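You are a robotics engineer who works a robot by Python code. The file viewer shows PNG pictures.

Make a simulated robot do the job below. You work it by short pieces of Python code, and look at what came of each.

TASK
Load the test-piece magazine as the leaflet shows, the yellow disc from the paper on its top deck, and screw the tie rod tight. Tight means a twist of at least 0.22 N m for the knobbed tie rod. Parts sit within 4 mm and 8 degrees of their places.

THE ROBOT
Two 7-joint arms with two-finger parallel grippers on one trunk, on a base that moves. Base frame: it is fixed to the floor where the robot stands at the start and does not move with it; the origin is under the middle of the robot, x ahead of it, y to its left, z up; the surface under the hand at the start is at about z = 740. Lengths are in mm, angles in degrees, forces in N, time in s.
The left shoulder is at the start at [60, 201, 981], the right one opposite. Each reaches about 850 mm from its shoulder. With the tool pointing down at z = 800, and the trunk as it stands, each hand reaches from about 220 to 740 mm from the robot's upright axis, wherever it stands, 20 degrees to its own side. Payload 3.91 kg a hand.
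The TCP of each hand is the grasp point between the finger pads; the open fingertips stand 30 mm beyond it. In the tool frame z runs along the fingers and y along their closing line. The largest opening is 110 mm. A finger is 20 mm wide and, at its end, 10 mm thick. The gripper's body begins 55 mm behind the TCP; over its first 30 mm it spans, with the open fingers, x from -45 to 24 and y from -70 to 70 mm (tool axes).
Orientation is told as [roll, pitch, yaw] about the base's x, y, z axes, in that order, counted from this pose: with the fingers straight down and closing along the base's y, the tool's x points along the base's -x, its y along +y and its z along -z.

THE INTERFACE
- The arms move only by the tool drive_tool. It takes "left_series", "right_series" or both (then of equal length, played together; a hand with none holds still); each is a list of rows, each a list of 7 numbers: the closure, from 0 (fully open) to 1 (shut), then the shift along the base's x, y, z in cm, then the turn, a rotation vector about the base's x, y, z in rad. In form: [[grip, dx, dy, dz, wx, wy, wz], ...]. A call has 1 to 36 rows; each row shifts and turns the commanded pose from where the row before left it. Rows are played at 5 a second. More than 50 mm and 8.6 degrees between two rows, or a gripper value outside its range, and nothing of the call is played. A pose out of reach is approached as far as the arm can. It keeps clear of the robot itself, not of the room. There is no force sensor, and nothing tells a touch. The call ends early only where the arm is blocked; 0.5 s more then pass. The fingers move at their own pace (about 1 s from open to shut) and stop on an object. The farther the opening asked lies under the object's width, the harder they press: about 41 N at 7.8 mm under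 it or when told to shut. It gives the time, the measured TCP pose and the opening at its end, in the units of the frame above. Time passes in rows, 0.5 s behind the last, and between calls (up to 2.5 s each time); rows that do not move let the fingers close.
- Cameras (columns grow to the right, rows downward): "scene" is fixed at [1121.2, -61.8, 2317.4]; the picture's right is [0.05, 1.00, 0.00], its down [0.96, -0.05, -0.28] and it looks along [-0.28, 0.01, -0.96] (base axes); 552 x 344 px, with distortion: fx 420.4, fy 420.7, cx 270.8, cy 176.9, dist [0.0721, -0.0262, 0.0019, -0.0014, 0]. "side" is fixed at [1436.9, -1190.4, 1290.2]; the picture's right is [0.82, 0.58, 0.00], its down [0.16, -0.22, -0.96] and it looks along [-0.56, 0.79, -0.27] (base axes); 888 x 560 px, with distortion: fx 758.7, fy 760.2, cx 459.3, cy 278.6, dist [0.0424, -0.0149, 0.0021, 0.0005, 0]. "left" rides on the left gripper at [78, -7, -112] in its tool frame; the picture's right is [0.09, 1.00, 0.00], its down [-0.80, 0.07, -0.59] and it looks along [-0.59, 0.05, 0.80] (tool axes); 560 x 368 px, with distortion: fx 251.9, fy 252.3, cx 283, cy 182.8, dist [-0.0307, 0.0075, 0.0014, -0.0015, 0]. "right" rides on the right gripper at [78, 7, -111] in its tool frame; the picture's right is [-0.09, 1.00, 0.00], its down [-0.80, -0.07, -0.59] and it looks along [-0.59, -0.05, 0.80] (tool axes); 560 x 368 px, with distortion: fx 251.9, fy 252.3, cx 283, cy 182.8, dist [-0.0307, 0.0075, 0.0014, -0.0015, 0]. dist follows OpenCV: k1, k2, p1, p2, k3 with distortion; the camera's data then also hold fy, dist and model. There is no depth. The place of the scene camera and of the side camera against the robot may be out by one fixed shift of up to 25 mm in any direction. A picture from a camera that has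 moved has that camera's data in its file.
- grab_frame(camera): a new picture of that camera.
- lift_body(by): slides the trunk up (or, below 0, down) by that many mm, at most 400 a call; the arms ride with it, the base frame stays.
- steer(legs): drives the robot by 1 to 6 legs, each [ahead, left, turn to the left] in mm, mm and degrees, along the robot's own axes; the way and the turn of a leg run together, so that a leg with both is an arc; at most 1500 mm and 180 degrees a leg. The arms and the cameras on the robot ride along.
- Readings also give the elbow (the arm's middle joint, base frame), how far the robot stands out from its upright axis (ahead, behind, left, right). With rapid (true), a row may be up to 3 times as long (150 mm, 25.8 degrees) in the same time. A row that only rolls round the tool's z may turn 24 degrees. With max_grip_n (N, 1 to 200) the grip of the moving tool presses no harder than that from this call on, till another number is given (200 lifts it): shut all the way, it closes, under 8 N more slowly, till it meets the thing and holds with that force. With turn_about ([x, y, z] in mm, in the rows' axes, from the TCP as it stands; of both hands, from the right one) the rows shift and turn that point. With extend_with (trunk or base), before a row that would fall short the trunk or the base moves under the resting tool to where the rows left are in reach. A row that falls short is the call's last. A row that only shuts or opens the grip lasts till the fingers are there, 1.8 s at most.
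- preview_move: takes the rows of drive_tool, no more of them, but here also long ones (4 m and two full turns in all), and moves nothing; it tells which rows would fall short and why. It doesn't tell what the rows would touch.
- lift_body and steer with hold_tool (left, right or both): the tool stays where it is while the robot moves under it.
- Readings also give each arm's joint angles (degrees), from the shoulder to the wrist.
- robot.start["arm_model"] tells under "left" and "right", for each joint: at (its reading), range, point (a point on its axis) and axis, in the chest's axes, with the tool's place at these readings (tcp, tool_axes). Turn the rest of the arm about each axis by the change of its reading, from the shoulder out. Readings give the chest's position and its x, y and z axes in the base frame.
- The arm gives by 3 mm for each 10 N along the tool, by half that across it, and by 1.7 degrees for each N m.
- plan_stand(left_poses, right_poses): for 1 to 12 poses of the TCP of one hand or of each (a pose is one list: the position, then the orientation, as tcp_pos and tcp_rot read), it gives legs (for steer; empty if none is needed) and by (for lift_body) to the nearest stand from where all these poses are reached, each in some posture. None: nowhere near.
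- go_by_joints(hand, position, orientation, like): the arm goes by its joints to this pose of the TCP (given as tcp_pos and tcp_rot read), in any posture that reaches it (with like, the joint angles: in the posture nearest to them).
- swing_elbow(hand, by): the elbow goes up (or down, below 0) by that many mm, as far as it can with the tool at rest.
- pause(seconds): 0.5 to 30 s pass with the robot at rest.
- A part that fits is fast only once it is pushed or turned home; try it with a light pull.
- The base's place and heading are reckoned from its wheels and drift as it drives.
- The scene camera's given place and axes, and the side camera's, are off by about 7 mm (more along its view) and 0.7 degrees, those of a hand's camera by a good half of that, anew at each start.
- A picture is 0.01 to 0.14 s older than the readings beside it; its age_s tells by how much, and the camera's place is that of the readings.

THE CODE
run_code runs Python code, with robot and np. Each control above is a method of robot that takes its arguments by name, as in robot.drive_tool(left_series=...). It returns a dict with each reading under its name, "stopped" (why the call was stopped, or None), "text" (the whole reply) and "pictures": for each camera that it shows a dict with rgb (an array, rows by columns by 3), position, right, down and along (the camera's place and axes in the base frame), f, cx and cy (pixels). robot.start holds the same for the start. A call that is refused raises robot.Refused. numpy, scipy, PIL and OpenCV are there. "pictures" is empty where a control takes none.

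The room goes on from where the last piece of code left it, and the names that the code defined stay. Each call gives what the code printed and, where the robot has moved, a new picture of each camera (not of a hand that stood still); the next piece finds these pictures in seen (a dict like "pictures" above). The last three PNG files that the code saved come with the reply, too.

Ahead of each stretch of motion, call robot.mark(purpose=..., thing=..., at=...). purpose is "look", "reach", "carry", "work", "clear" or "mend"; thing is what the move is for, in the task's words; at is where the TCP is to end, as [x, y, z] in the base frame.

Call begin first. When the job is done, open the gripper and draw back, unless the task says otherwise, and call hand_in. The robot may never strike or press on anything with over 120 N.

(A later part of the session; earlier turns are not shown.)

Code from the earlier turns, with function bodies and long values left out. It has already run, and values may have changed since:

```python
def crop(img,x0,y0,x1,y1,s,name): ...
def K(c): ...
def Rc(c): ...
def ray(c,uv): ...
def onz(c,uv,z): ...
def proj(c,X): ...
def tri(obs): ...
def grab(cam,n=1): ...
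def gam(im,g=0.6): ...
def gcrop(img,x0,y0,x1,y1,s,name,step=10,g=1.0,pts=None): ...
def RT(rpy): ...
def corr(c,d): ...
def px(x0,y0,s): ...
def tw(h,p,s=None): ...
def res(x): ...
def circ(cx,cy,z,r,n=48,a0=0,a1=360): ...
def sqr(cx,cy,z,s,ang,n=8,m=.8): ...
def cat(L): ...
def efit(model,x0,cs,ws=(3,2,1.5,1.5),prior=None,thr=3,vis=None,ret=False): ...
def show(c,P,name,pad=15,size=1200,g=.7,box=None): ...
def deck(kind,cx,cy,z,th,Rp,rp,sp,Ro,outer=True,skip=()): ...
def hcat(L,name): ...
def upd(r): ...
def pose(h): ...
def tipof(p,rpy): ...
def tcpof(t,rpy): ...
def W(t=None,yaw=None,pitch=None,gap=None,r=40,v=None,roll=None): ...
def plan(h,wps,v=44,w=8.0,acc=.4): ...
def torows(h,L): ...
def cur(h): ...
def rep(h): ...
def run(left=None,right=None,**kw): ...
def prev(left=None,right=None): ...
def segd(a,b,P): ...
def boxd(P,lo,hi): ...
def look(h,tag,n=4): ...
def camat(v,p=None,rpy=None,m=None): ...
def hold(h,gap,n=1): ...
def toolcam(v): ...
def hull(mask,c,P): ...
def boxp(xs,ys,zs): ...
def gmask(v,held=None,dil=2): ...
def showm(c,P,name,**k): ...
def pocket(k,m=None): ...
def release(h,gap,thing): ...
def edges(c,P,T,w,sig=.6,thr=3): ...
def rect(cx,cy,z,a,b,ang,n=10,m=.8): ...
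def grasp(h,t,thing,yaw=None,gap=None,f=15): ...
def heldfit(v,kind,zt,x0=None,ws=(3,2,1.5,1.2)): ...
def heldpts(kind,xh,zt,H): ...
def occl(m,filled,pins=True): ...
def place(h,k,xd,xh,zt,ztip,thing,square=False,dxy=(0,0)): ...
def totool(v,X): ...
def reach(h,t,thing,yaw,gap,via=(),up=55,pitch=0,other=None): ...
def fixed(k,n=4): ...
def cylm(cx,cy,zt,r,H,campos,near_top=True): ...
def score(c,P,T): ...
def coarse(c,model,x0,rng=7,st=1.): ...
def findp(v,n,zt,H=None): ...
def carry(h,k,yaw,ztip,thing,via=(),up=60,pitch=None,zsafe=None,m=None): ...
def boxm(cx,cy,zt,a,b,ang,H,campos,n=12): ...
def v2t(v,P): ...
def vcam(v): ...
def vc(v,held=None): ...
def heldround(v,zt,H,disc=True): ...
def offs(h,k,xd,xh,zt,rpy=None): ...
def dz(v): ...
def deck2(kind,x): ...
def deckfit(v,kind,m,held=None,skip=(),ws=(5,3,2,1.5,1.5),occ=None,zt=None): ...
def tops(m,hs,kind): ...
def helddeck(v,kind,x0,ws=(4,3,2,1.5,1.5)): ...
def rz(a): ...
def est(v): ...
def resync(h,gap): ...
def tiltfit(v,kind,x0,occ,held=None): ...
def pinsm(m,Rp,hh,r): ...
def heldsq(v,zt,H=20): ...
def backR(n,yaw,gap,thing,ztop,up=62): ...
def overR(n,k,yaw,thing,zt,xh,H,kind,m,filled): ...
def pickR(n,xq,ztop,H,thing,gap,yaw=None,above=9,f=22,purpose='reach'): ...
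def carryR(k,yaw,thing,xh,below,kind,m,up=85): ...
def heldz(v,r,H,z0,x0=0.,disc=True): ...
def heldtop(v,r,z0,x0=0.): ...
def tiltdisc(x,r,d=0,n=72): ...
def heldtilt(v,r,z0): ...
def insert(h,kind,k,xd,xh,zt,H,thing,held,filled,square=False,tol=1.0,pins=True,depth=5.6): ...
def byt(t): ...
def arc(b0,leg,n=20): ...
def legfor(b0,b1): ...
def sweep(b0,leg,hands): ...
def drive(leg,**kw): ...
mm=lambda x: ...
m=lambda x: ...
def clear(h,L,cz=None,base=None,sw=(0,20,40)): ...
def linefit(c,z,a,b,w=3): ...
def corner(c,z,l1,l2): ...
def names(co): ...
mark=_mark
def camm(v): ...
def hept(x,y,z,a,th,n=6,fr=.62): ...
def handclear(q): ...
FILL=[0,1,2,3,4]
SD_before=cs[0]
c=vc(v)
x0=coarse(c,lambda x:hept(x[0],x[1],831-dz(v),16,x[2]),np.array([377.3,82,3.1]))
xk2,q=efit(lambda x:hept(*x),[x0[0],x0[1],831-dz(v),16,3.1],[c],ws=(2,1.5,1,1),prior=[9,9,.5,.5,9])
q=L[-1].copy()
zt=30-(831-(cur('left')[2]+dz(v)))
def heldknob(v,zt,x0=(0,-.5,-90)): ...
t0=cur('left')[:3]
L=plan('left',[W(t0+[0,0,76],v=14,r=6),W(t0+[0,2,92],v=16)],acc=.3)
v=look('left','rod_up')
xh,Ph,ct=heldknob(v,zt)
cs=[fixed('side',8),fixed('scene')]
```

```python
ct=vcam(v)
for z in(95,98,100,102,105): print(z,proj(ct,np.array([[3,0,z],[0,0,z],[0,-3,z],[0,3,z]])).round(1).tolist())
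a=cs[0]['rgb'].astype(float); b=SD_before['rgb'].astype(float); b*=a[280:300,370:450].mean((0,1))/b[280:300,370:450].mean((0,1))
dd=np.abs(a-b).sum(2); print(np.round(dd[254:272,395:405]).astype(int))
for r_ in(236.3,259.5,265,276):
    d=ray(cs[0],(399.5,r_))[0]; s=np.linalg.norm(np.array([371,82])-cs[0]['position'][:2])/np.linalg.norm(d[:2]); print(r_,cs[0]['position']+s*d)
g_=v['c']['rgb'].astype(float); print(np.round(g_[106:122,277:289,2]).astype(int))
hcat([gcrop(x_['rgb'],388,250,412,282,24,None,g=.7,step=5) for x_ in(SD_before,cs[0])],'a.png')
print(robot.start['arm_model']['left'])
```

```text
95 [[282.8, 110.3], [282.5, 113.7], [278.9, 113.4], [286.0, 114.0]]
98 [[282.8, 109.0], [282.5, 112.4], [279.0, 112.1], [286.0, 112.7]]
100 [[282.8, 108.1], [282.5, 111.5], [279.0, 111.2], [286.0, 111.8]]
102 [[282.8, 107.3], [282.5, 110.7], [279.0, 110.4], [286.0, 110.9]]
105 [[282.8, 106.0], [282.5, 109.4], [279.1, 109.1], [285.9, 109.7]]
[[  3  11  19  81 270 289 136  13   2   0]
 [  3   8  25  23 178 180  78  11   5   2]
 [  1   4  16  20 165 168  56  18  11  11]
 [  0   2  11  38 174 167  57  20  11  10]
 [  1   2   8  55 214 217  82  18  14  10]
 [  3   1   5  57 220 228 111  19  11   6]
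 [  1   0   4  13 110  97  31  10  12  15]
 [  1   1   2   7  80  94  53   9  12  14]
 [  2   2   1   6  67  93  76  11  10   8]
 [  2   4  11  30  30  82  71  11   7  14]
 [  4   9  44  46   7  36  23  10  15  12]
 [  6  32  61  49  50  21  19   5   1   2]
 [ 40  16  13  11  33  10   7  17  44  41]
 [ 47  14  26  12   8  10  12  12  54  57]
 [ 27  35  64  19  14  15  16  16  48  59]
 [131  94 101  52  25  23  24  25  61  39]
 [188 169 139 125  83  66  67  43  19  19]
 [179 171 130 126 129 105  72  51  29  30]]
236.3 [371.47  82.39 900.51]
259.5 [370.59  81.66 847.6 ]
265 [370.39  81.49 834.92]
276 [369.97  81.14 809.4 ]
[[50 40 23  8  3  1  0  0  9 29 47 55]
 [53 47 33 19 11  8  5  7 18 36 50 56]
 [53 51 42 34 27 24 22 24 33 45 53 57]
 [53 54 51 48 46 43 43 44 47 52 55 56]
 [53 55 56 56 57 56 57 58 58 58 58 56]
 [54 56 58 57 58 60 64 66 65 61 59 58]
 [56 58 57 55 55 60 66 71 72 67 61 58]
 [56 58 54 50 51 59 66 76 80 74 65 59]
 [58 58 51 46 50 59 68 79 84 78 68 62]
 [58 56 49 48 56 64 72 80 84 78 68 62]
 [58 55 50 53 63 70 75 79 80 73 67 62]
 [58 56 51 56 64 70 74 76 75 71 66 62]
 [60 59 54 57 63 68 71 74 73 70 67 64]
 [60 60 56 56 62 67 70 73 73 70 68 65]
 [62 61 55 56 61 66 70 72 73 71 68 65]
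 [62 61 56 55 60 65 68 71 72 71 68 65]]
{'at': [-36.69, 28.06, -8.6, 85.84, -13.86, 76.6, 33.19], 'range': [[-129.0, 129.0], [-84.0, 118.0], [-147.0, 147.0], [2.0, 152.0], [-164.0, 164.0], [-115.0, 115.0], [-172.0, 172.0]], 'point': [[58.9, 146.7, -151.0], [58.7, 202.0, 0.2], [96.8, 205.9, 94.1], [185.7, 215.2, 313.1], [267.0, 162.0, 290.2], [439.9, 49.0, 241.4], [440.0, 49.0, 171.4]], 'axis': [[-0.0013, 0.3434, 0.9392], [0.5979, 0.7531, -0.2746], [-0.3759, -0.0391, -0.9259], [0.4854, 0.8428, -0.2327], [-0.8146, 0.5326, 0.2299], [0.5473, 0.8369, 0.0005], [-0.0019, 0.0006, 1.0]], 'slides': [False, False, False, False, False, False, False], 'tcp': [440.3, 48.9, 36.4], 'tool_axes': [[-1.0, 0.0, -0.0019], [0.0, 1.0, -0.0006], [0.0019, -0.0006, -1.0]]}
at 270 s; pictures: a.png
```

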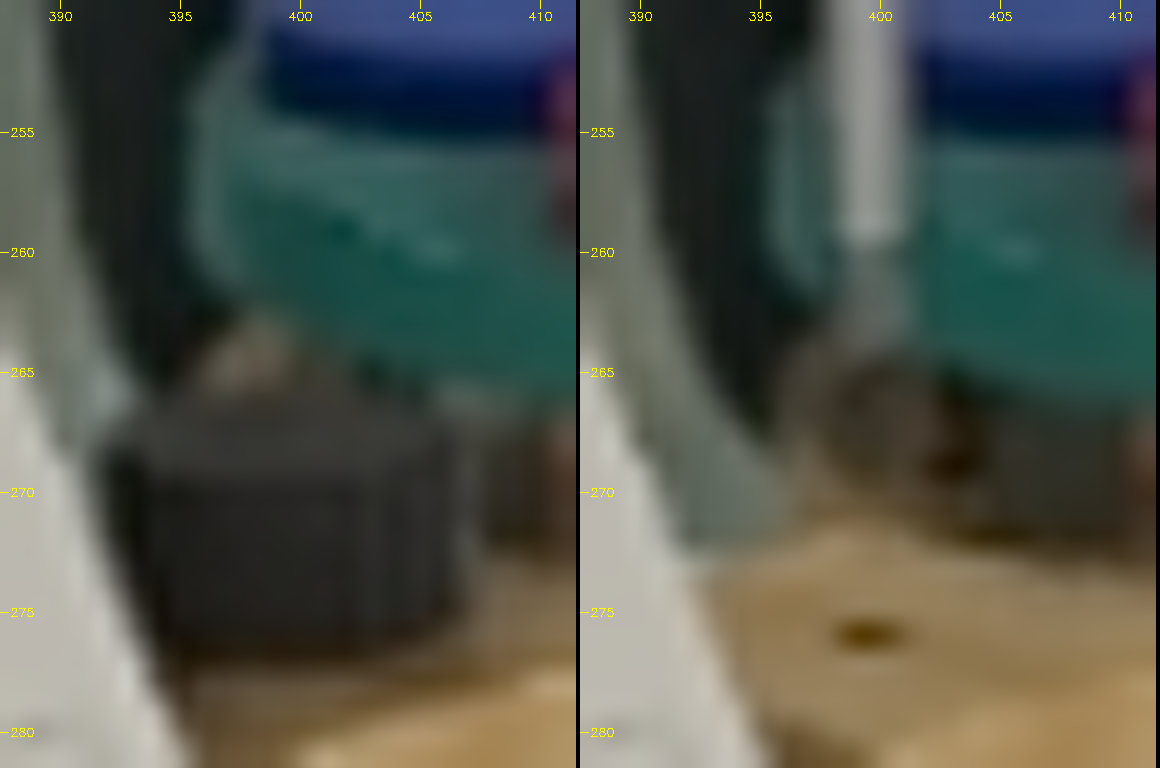

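```python
RODZ=97.5; HUB=841.3
t0=cur('left')[:3]; tg=np.array([348.2,233.8]); zh=HUB+RODZ-30
L=plan('left',[W((372,112,934),r=25,v=26),W(np.r_[tg,932],r=16,v=30),W(np.r_[tg,zh+6],v=12)],acc=.3)
clear('left',L); prev(left=L); print(np.round(np.array(L)[:,:3]).astype(int).tolist()); mark('carry','tie rod',L); run(left=L)
v=look('left','rod_over'); est(v)
held=np.vstack([circ(0,0,14,18.5)[0],circ(0,0,34,18.5)[0]])
xd,c=deckfit(v,'teal',np.r_[tg,825.3,-4.5],held,occ=occl(np.r_[tg,825.3,-4.5],FILL,False))
showm(c,deck2('teal',xd)[0],'c.png',size=1000)
gcrop(v['c']['rgb'],252,80,312,140,16,'a.png',g=.6,step=5)
sd=fixed('side',8); gcrop(sd['rgb'],412,208,452,262,18,'b.png',g=.6,step=5)
```

```text
left leaflet clearance hand 31 (row 0) arm 120 (row 0); shoulder-wrist 249..296; rows 9
left 9 rows: every row is in reach
[[376, 88, 910], [374, 99, 921], [370, 121, 932], [365, 147, 933], [360, 173, 933], [355, 199, 933], [350, 224, 931], [348, 234, 920], [348, 234, 915]]
left tip [346.78 236.05 914.3 ] rpy [   0.    -0.1 -112.6] gap 33.6 | meas-cmd [-1.4  2.3 -0.5] [-0.09  0.04  0.  ] 
   j [13.7, 20.7, 6.6, 135.3, -48.1, 30.3, -76.2] elbow [217.0, 333.2, 1417.6] chest z 1131.6 t 271.7
tcp-cmd [-1.4  2.3 -0.5] cam-cmd [-1.09  2.21  0.4 ]
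deck [346.21 235.09 826.12  -5.61] (79, 0.17) z expected 825.2
at 272 s; pictures: scene, left, side, c.png, a.png, b.png
```

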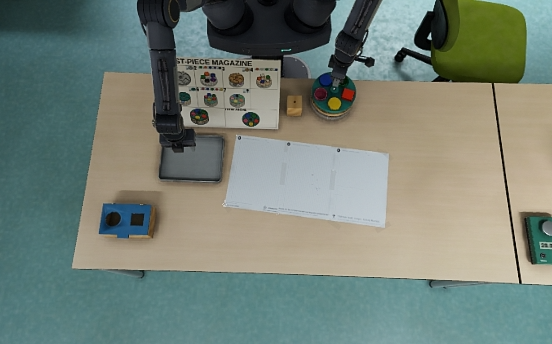

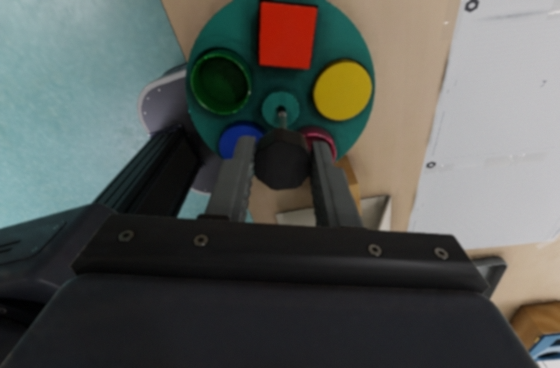

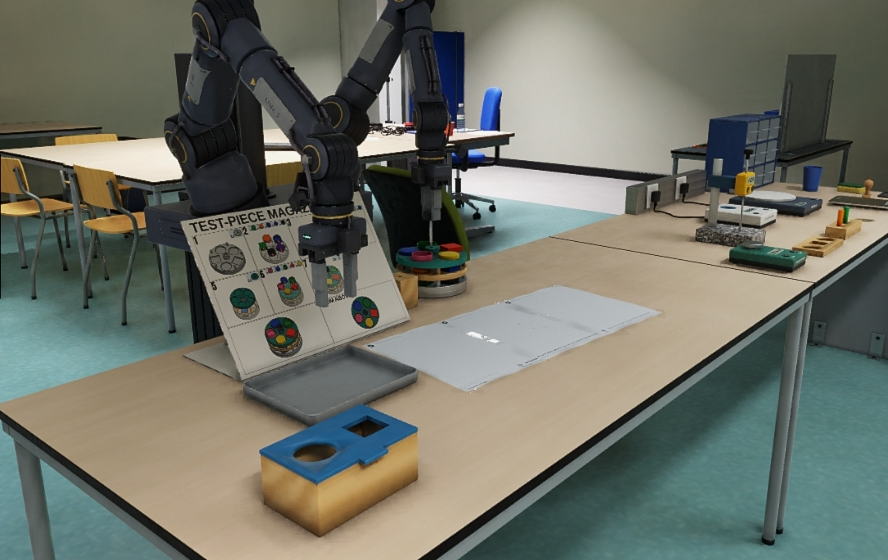

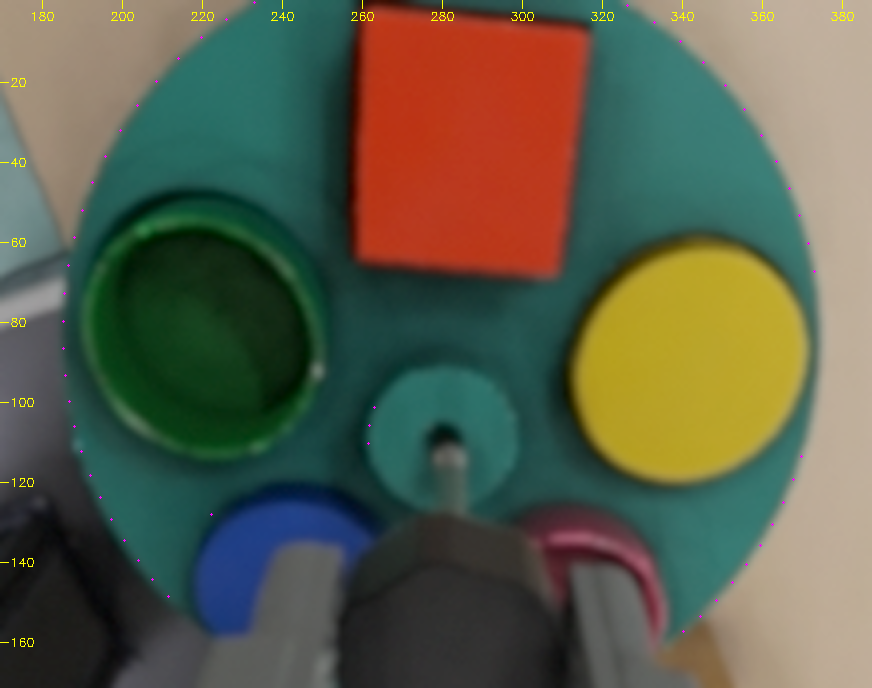

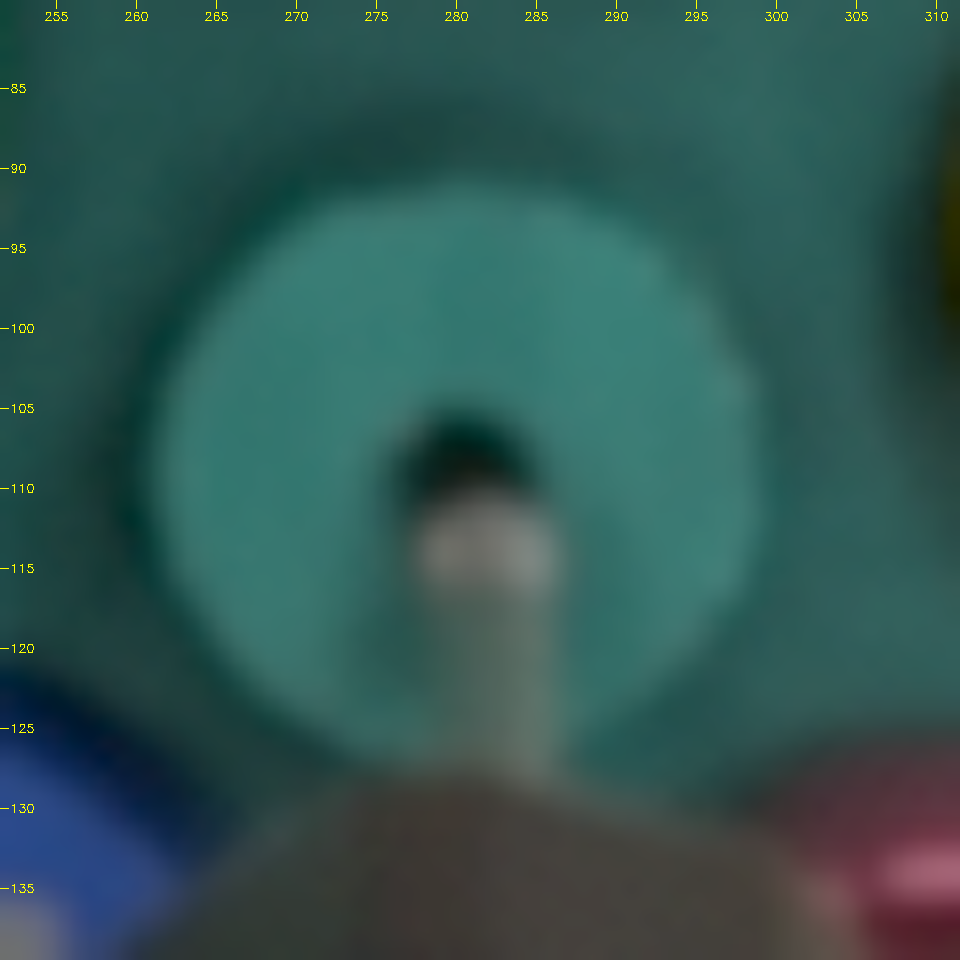

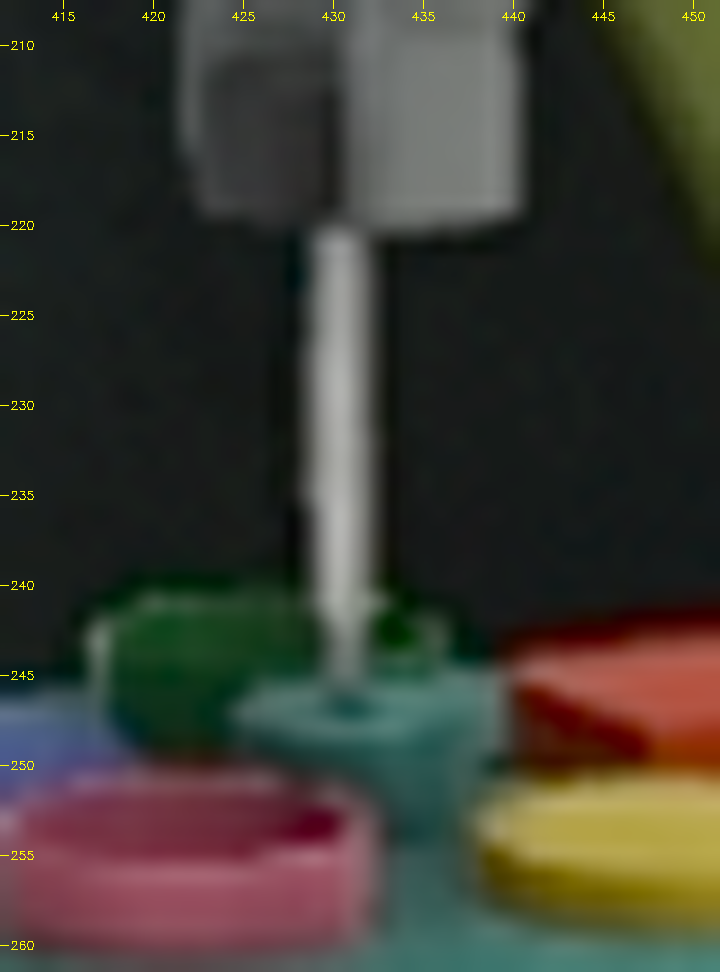

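```python
ct=vcam(v); ct['mask']=gmask(v,held); hull_=ct['mask'].astype(np.uint8); hull(hull_,ct,np.vstack([circ(0,0,34,4.5)[0],circ(0,0,98,4.5)[0]])); ct['mask']=hull_>0
hz=30+cur('left')[2]-(xd[2]+16); print('hub top in tool z',hz)
xo,q=efit(lambda x:circ(x[0],x[1],hz,x[2],48),[0,-2,15.8],[ct],ws=(2,1.5,1,1)); print('hub',xo,q)
print('hole',onz(ct,(280.4,109.5),hz),'tip',[onz(ct,(282.05,113.3),z) for z in(96,97.5,99)])
a=sd['rgb'].astype(float); b=SD_before['rgb'].astype(float)
for r0,r1_ in((222,228),(228,234),(234,239)):
    pr=a[r0:r1_,425:437].mean((0,2)); pr=np.clip(pr-np.median(pr[[0,1,-1,-2]])-10,0,None); print(r0,(pr*np.arange(425,437)).sum()/pr.sum())
print(np.round(b[244:250,426:437,1]).astype(int)); print(np.round(a[241:250,426:437,0]).astype(int))
print('vertical line cols',proj(sd,np.array([[344.7,232.6,z] for z in(900,880,860,843)])))
```

```text
hub top in tool z 102.68444306026515
hub [ 0.24 -1.9  16.09] (35, 0.15)
hole [  0.61  -1.87 102.68] tip [array([-0.06, -0.34, 96.  ]), array([-0.65, -0.3 , 97.5 ]), array([-1.23, -0.26, 99.  ])]
222 430.42666666666673
228 430.36865729898517
234 430.4476058292851
[[25 22 21 20 19 20 26 40 45 39 36]
 [34 35 39 45 45 43 43 46 49 45 58]
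 [65 77 82 82 79 78 80 83 83 80 77]
 [78 80 80 74 60 52 63 79 81 81 77]
 [44 52 61 65 72 74 75 76 71 61 54]
 [17 20 27 31 37 42 44 48 49 42 42]]
[[  8  11  10  41 114  99  70  19   0   1   2]
 [  5   7   5  15  75  89  33   0   2  12  11]
 [  3   5   4   6  45  69  20   0   0  13  21]
 [  3   2   2   6  43  59  23  13  17  14  15]
 [  7   5   5  14  39  49  24  11  13  12  28]
 [ 25  32  35  35  23  23  31  38  39  37  37]
 [ 35  36  32  27  14   6  15  30  35  34  30]
 [ 15  19  27  32  34  31  33  39  32  21  17]
 [  6   5   8  10  11  12  12  16  15  10  12]]
vertical line cols [[431.04 223.45]
 [431.12 231.66]
 [431.2  239.82]
 [431.27 246.71]]
at 272 s; pictures: none, as the robot has not moved
```

```python
t0=cur('left')[:3]
L=plan('left',[W(t0+[-1.0,1.6,-3.2],v=4)]); mark('carry','tie rod',L); run(left=L)
def rodlook(tag):
    v=look('left',tag); est(v); ct=vcam(v); ct['mask']=gmask(v,held); mk=ct['mask'].astype(np.uint8); hull(mk,ct,np.vstack([circ(0,0,34,4.5)[0],circ(0,0,98,4.5)[0]])); ct['mask']=mk>0
    hz=30+cur('left')[2]+dz(v)-842; xo,q=efit(lambda x:circ(x[0],x[1],hz,x[2],48),[0,0,16],[ct],ws=(2.5,1.5,1,1)); print('hub in tool',xo,'z',hz,q)
    sd=fixed('side',8); a=sd['rgb'].astype(float); pr=a[232:239,425:437].mean((0,2)); pr=np.clip(pr-np.median(pr[[0,1,-1,-2]])-10,0,None); print('side rod col',(pr*np.arange(425,437)).sum()/pr.sum())
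    hcat([gcrop(v['c']['rgb'],252,85,312,145,15,None,g=.6,step=5),gcrop(sd['rgb'],412,208,452,262,16,None,g=.6,step=5)],'a.png'); return v,xo
v,xo=rodlook('rod_al')
```

```text
left tip [344.98 238.75 910.7 ] rpy [   0.    -0.1 -112.6] gap 33.6 | meas-cmd [-2.2  3.4 -0.9] [-0.09  0.04  0.  ] 
   j [13.7, 21.2, 6.0, 135.4, -49.1, 29.6, -75.6] elbow [220.4, 329.1, 1416.4] chest z 1131.6 t 272.6
tcp-cmd [-2.2  3.4 -0.9] cam-cmd [-2.59  1.61  0.  ]
hub in tool [-0.49 -0.34 15.94] z 99.25 (34, 0.13)
side rod col 430.42544941839975
at 273 s; pictures: scene, left, side, a.png
```

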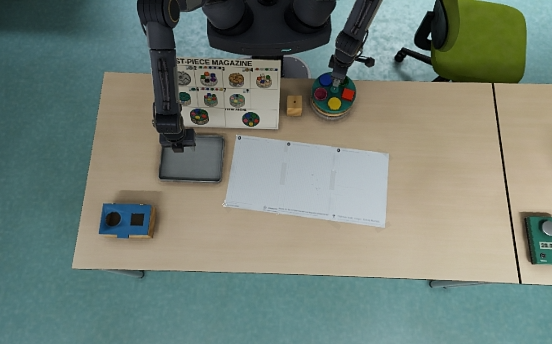

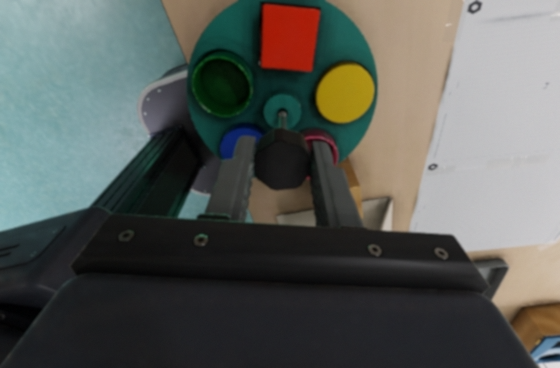

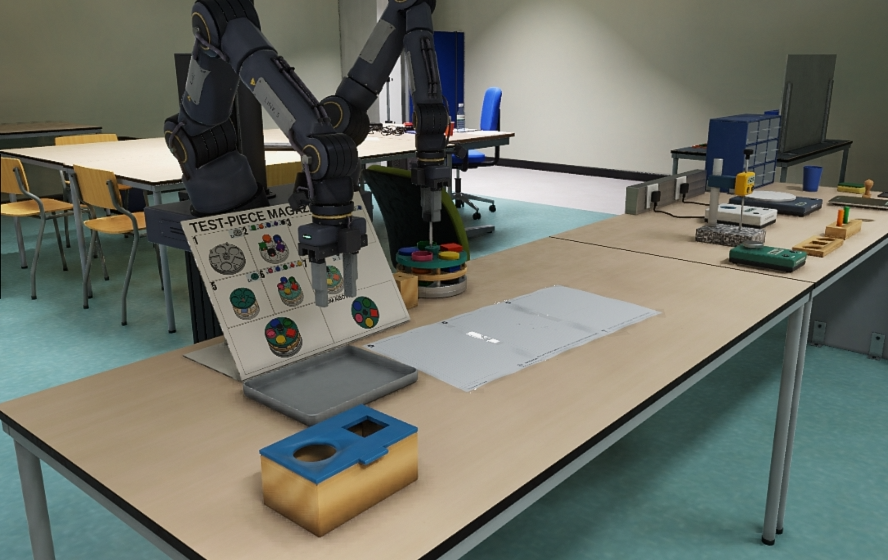

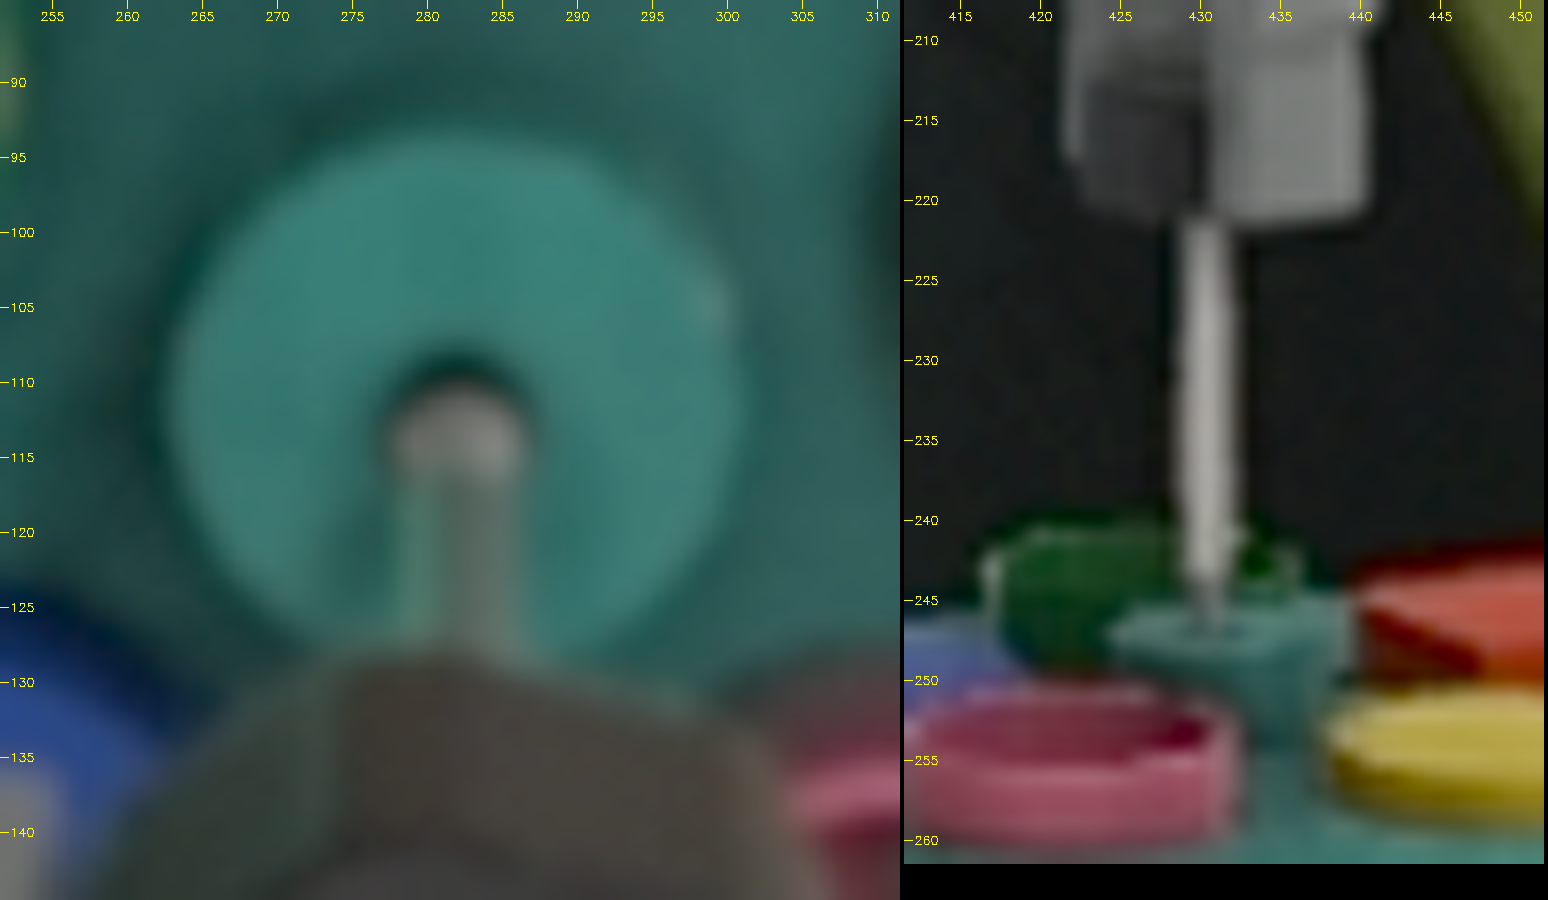

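```python
t0=cur('left')[:3]
L=plan('left',[W(t0+[.3,.4,-5],v=4,r=2),W(t0+[.3,.3,-16],v=6)]); mark('carry','tie rod',L); run(left=L)
v,xo=rodlook('rod_in1')
```

```text
left tip [345.8  237.44 894.2 ] rpy [  -0.2    0.  -112.5] gap 33.6 | meas-cmd [-1.6  1.7 -1.4] [0.08 0.18 0.1 ] 
   j [12.4, 24.5, 3.4, 135.3, -53.4, 26.9, -71.7] elbow [237.1, 329.6, 1409.7] chest z 1132.1 t 273.6
tcp-cmd [-1.6  1.7 -1.4] cam-cmd [-0.99  1.11  0.6 ]
hub in tool [-1.04 -0.6  15.87] z 83.29999999999995 (27, 0.14)
side rod col 430.94694132334587
at 274 s; pictures: scene, left, side, a.png
```

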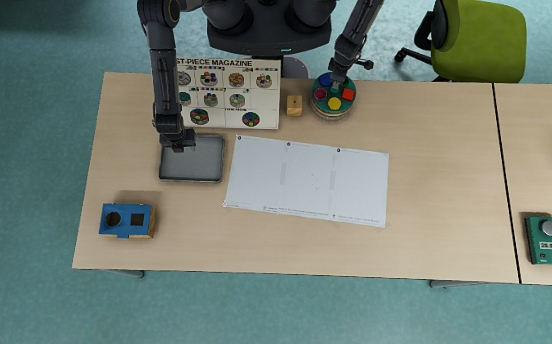

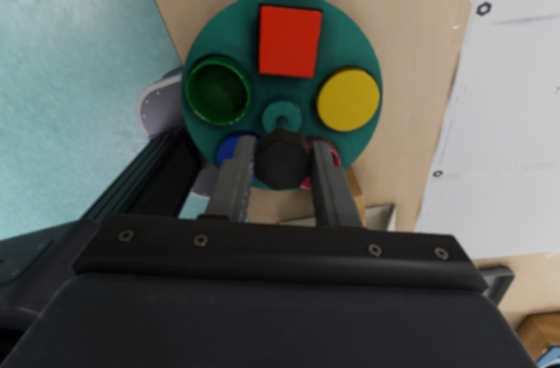

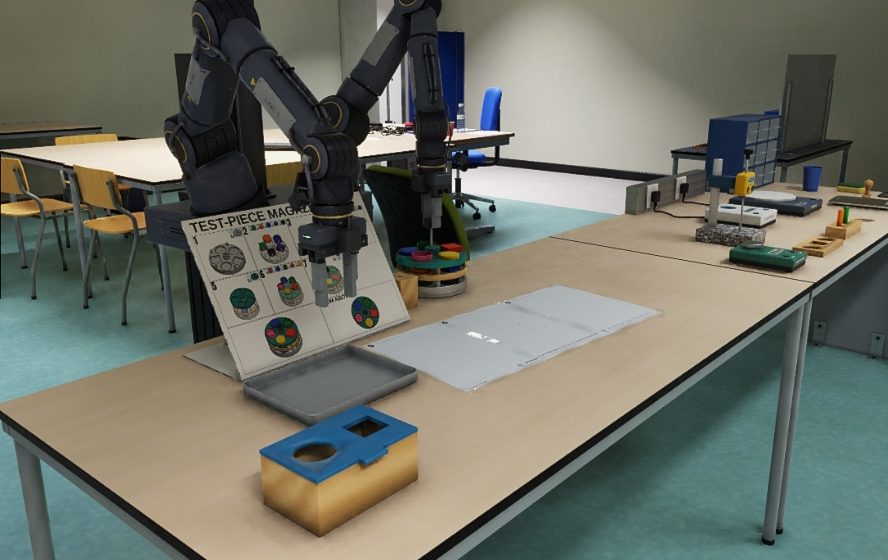

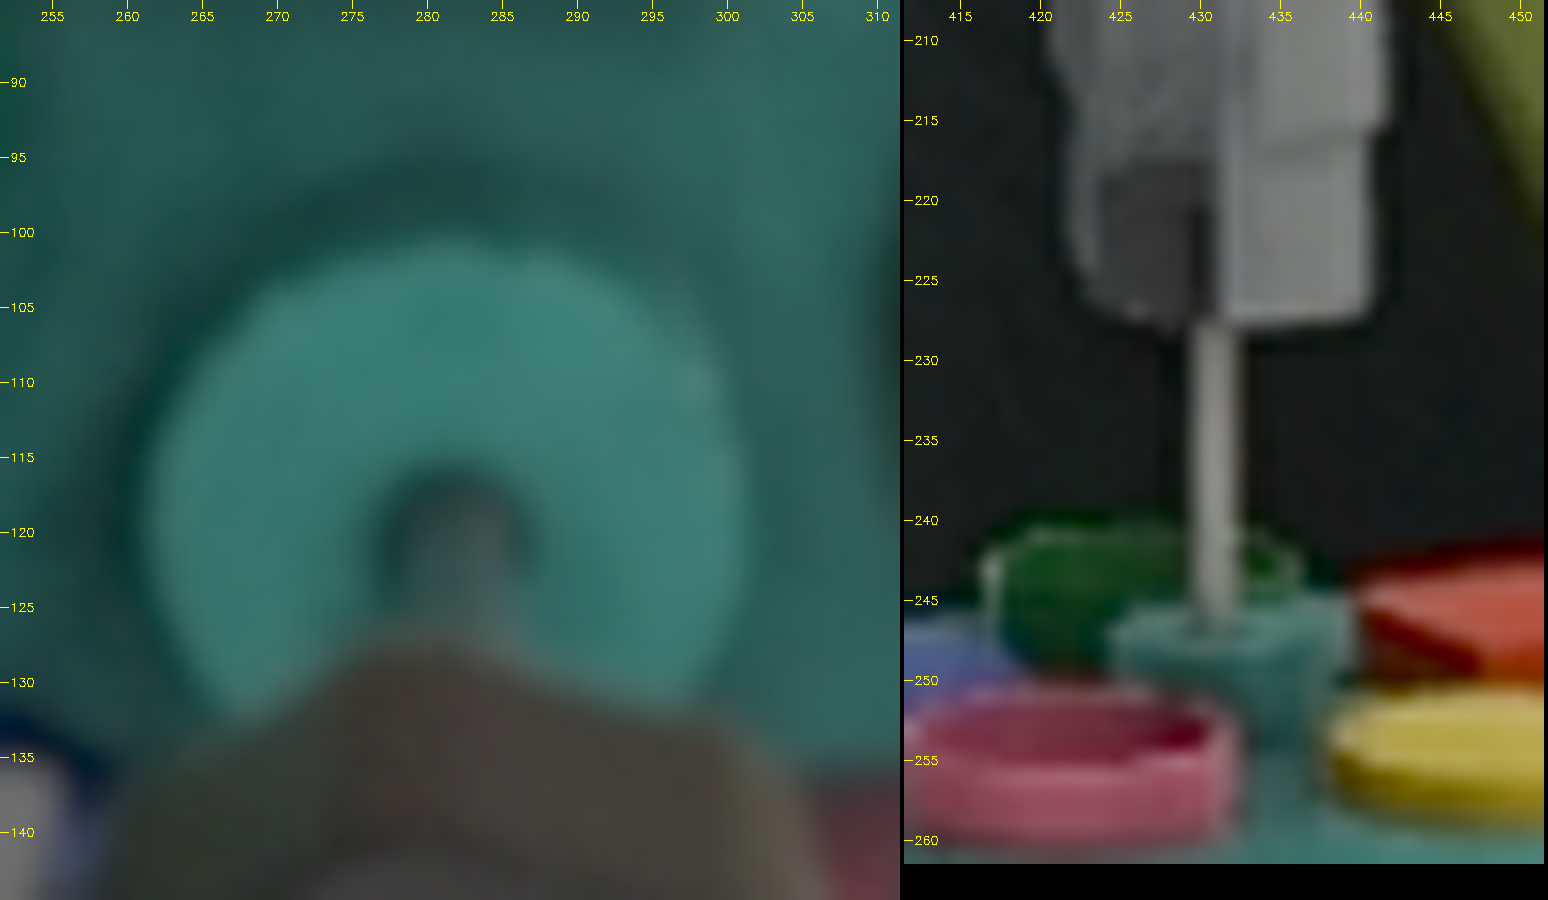

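```python
t0=cur('left')[:3]
L=plan('left',[W((t0[0]-.4,t0[1]-.3,858),v=8)]); mark('carry','tie rod',L); run(left=L)
def knoblook(tag):
    v=look('left',tag); est(v); m0=np.r_[cur('left')[:2],825.3,-4.8]
    xd,c=deckfit(v,'teal',m0,held,occ=occl(m0,FILL,False))
    print('deck - tool',xd[:2]-cur('left')[:2],'tips over hub',cur('left')[2]-xd[2]-16)
    sd=fixed('side',8)
    hcat([gcrop(v['c']['rgb'],222,85,342,205,7,None,g=.55,step=20),gcrop(sd['rgb'],405,215,459,269,16,None,g=.55,step=5)],'a.png'); v['side']=sd; return v,xd
v,xd=knoblook('rod_in2')
```

```text
left tip [345.31 238.22 857.4 ] rpy [  -0.1   -0.2 -112.6] gap 33.6 | meas-cmd [-1.7  2.9 -0.6] [-0.15  0.17 -0.  ] 
   j [8.3, 32.7, -4.9, 134.9, -65.5, 18.6, -60.7] elbow [280.7, 317.8, 1390.1] chest z 1132.1 t 275.2
tcp-cmd [-1.7  2.9 -0.6] cam-cmd [-1.49  2.61  0.5 ]
deck [346.3  234.23 825.31  -4.8 ] (52, 0.17) z expected 825.2
deck - tool [-0.8  -1.17] tips over hub 16.692861044639358
at 275 s; pictures: scene, left, side, a.png
```

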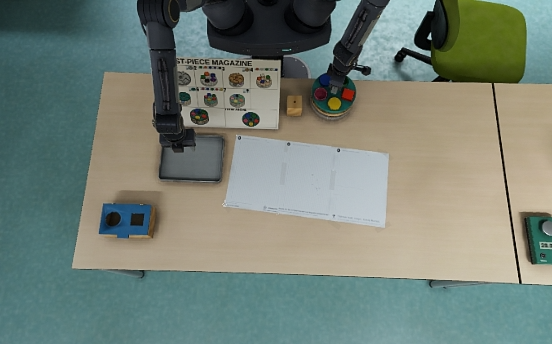

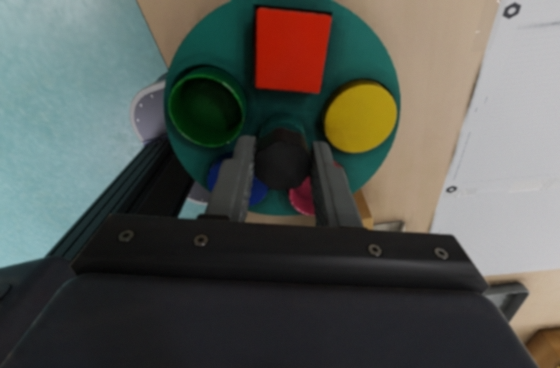

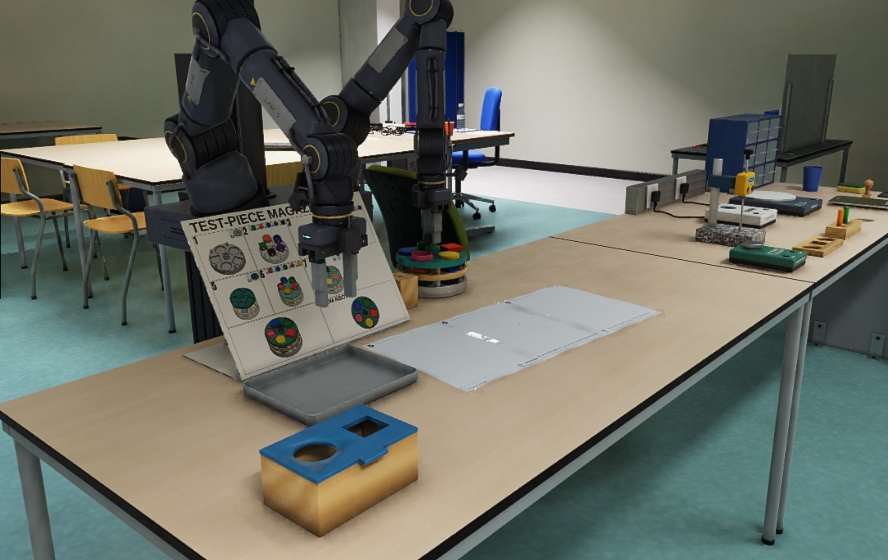

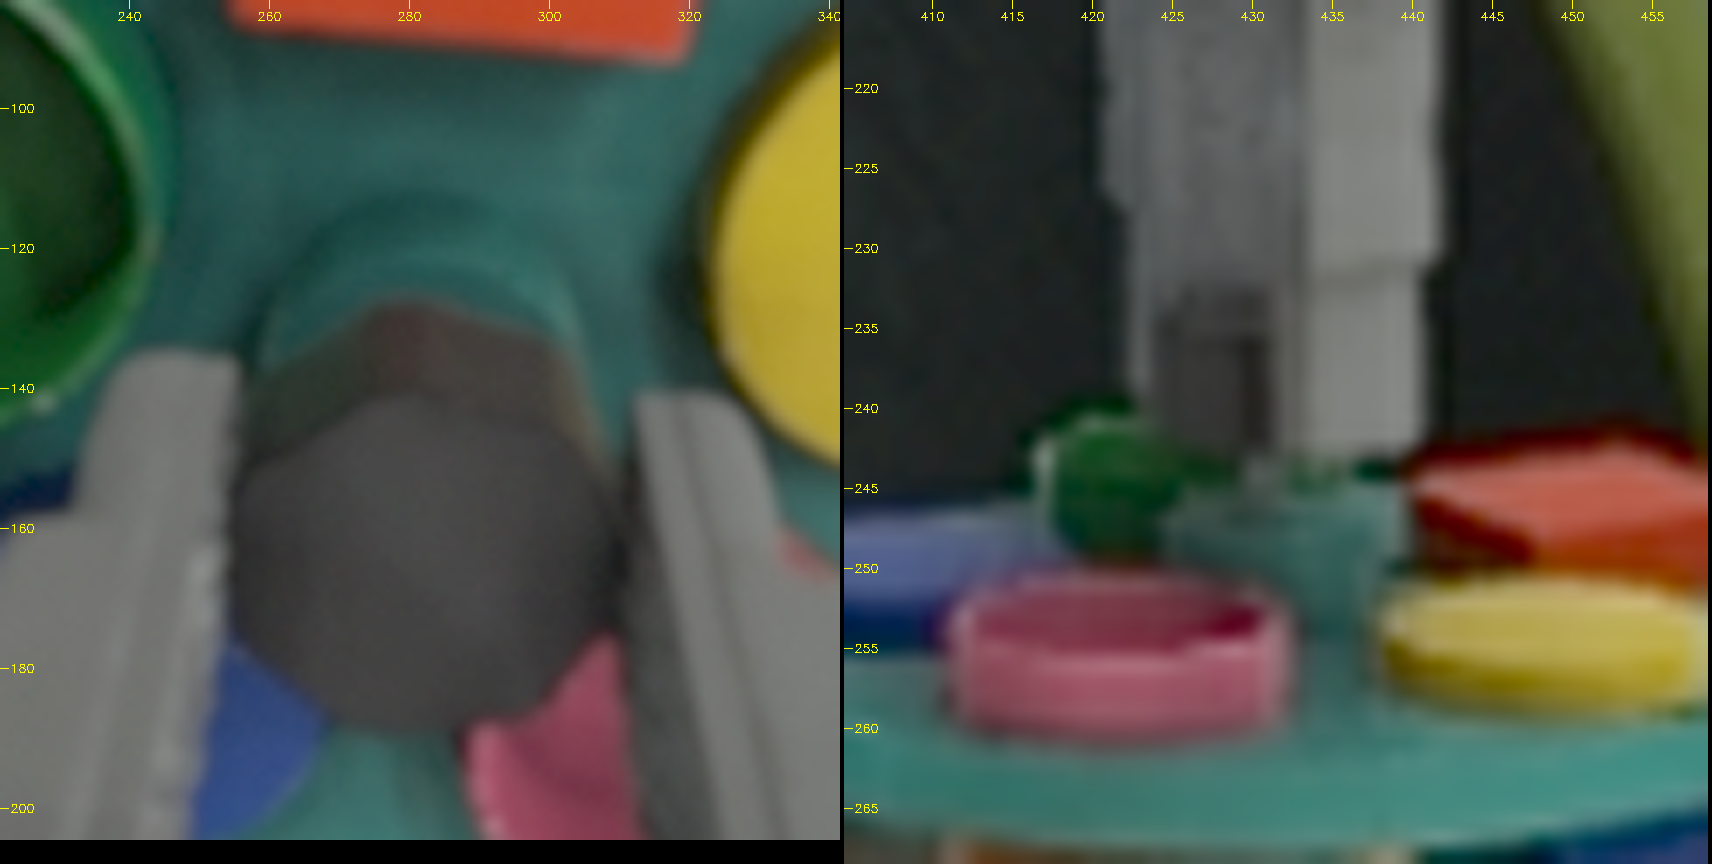

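```python
t0=cur('left')[:3]
L=plan('left',[W((t0[0]-.3,t0[1]-.6,850.5),v=3.5)]); mark('carry','tie rod',L); run(left=L)
v,xd=knoblook('rod_in3')
```

```text
left tip [344.7  238.14 849.3 ] rpy [  -0.2    0.  -112.6] gap 33.6 | meas-cmd [-2.   3.3 -1.2] [0.08 0.18 0.  ] 
   j [7.0, 34.7, -7.0, 134.6, -68.2, 17.0, -57.9] elbow [291.8, 309.2, 1385.3] chest z 1132.1 t 276.0
tcp-cmd [-2.   3.3 -1.2] cam-cmd [-0.49  3.81  0.6 ]
deck [346.2  232.85 825.59  -4.8 ] (45, 0.15) z expected 825.5
deck - tool [-0.6  -1.95] tips over hub 8.914600842238201
at 276 s; pictures: scene, left, side, a.png
```

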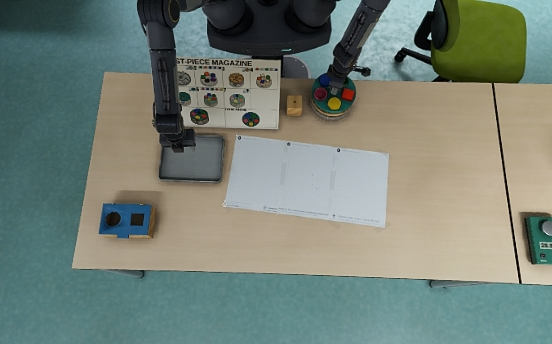

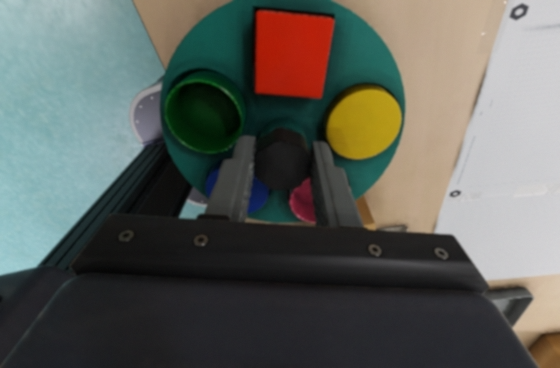

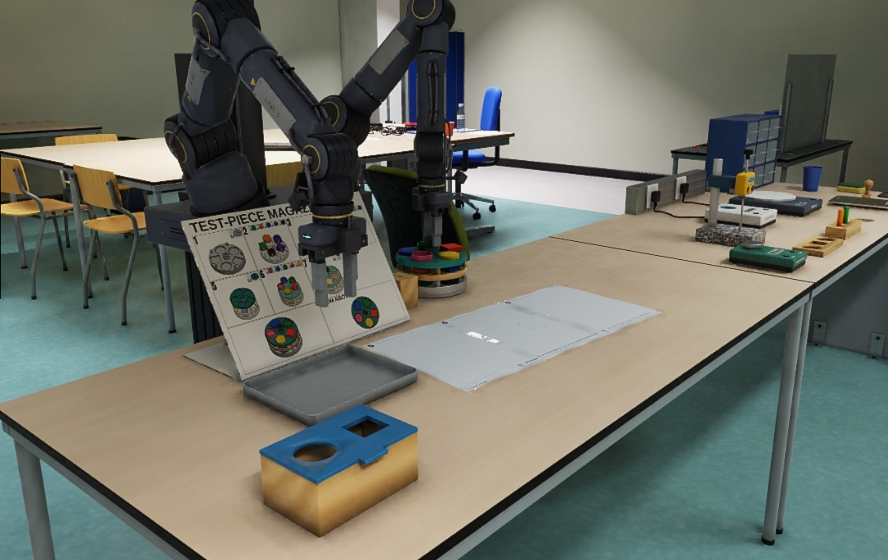

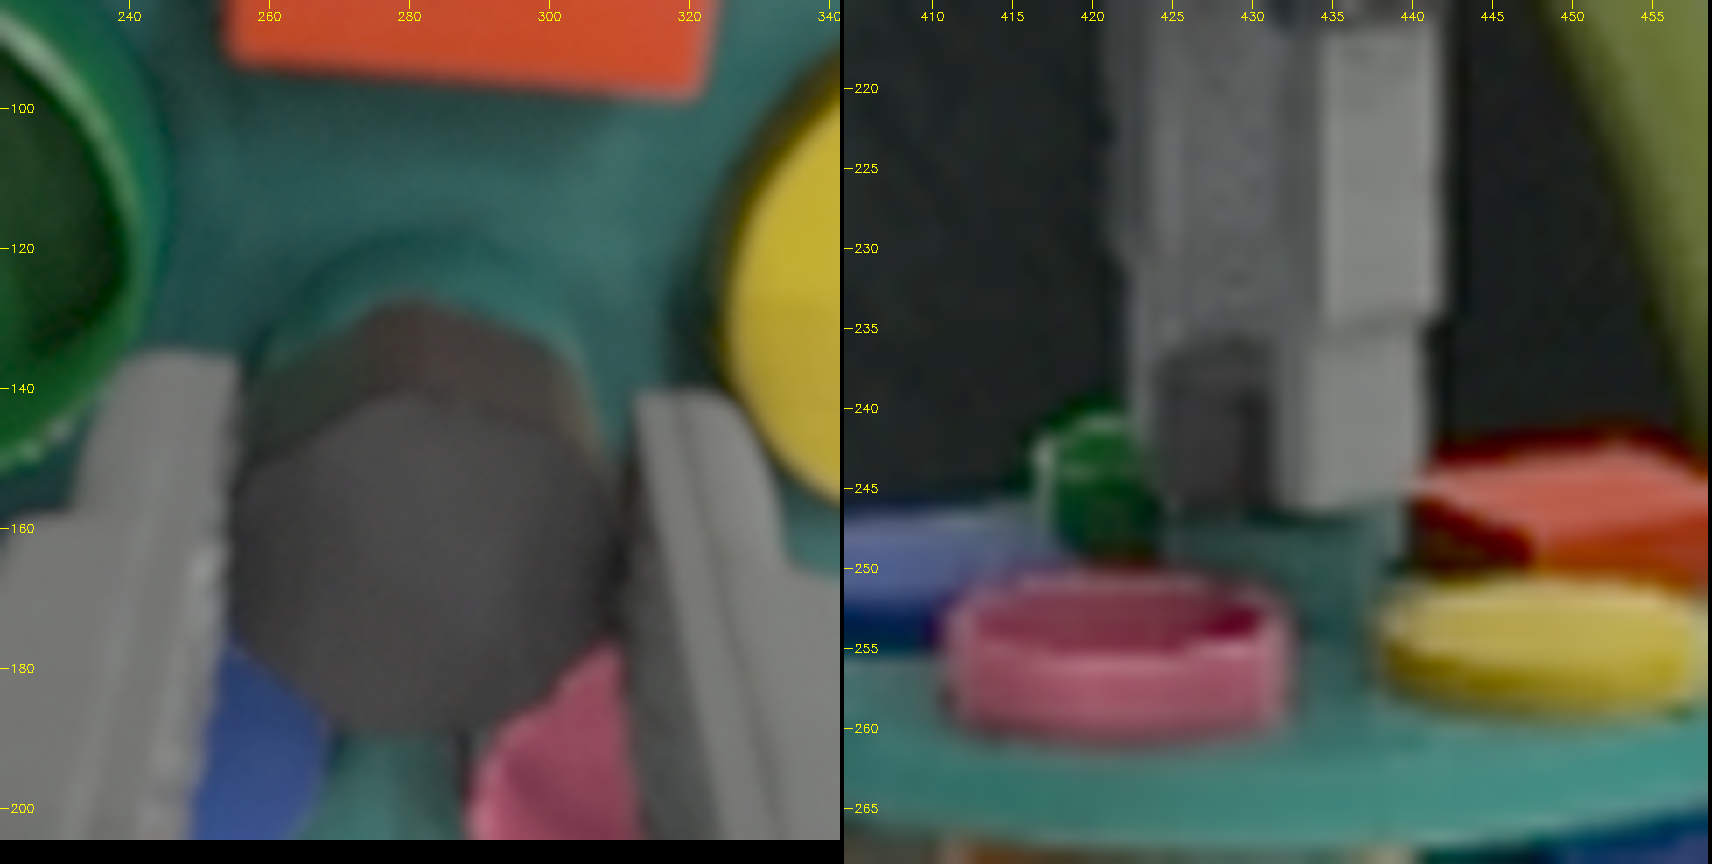

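```python
t0=cur('left')[:3]
L=plan('left',[W((t0[0]-.4,t0[1]-1.4,847),v=2.5)]); mark('carry','tie rod',L); run(left=L)
v,xd=knoblook('rod_in4')
```

```text
left tip [344.67 238.07 849.8 ] rpy [  -0.1    0.1 -112.6] gap 33.6 | meas-cmd [-1.7  4.6  2.8] [0.13 0.05 0.  ] 
   j [6.6, 34.9, -7.5, 134.6, -68.9, 16.5, -57.2] elbow [292.3, 309.3, 1383.9] chest z 1132.4 t 276.6
tcp-cmd [-1.7  4.6  2.8] cam-cmd [-1.79  5.11  3.4 ]
deck [345.99 231.02 822.9   -4.8 ] (42, 0.09) z expected 822.1
deck - tool [-0.41 -2.38] tips over hub 8.103735994893214
at 277 s; pictures: scene, side, a.png
```

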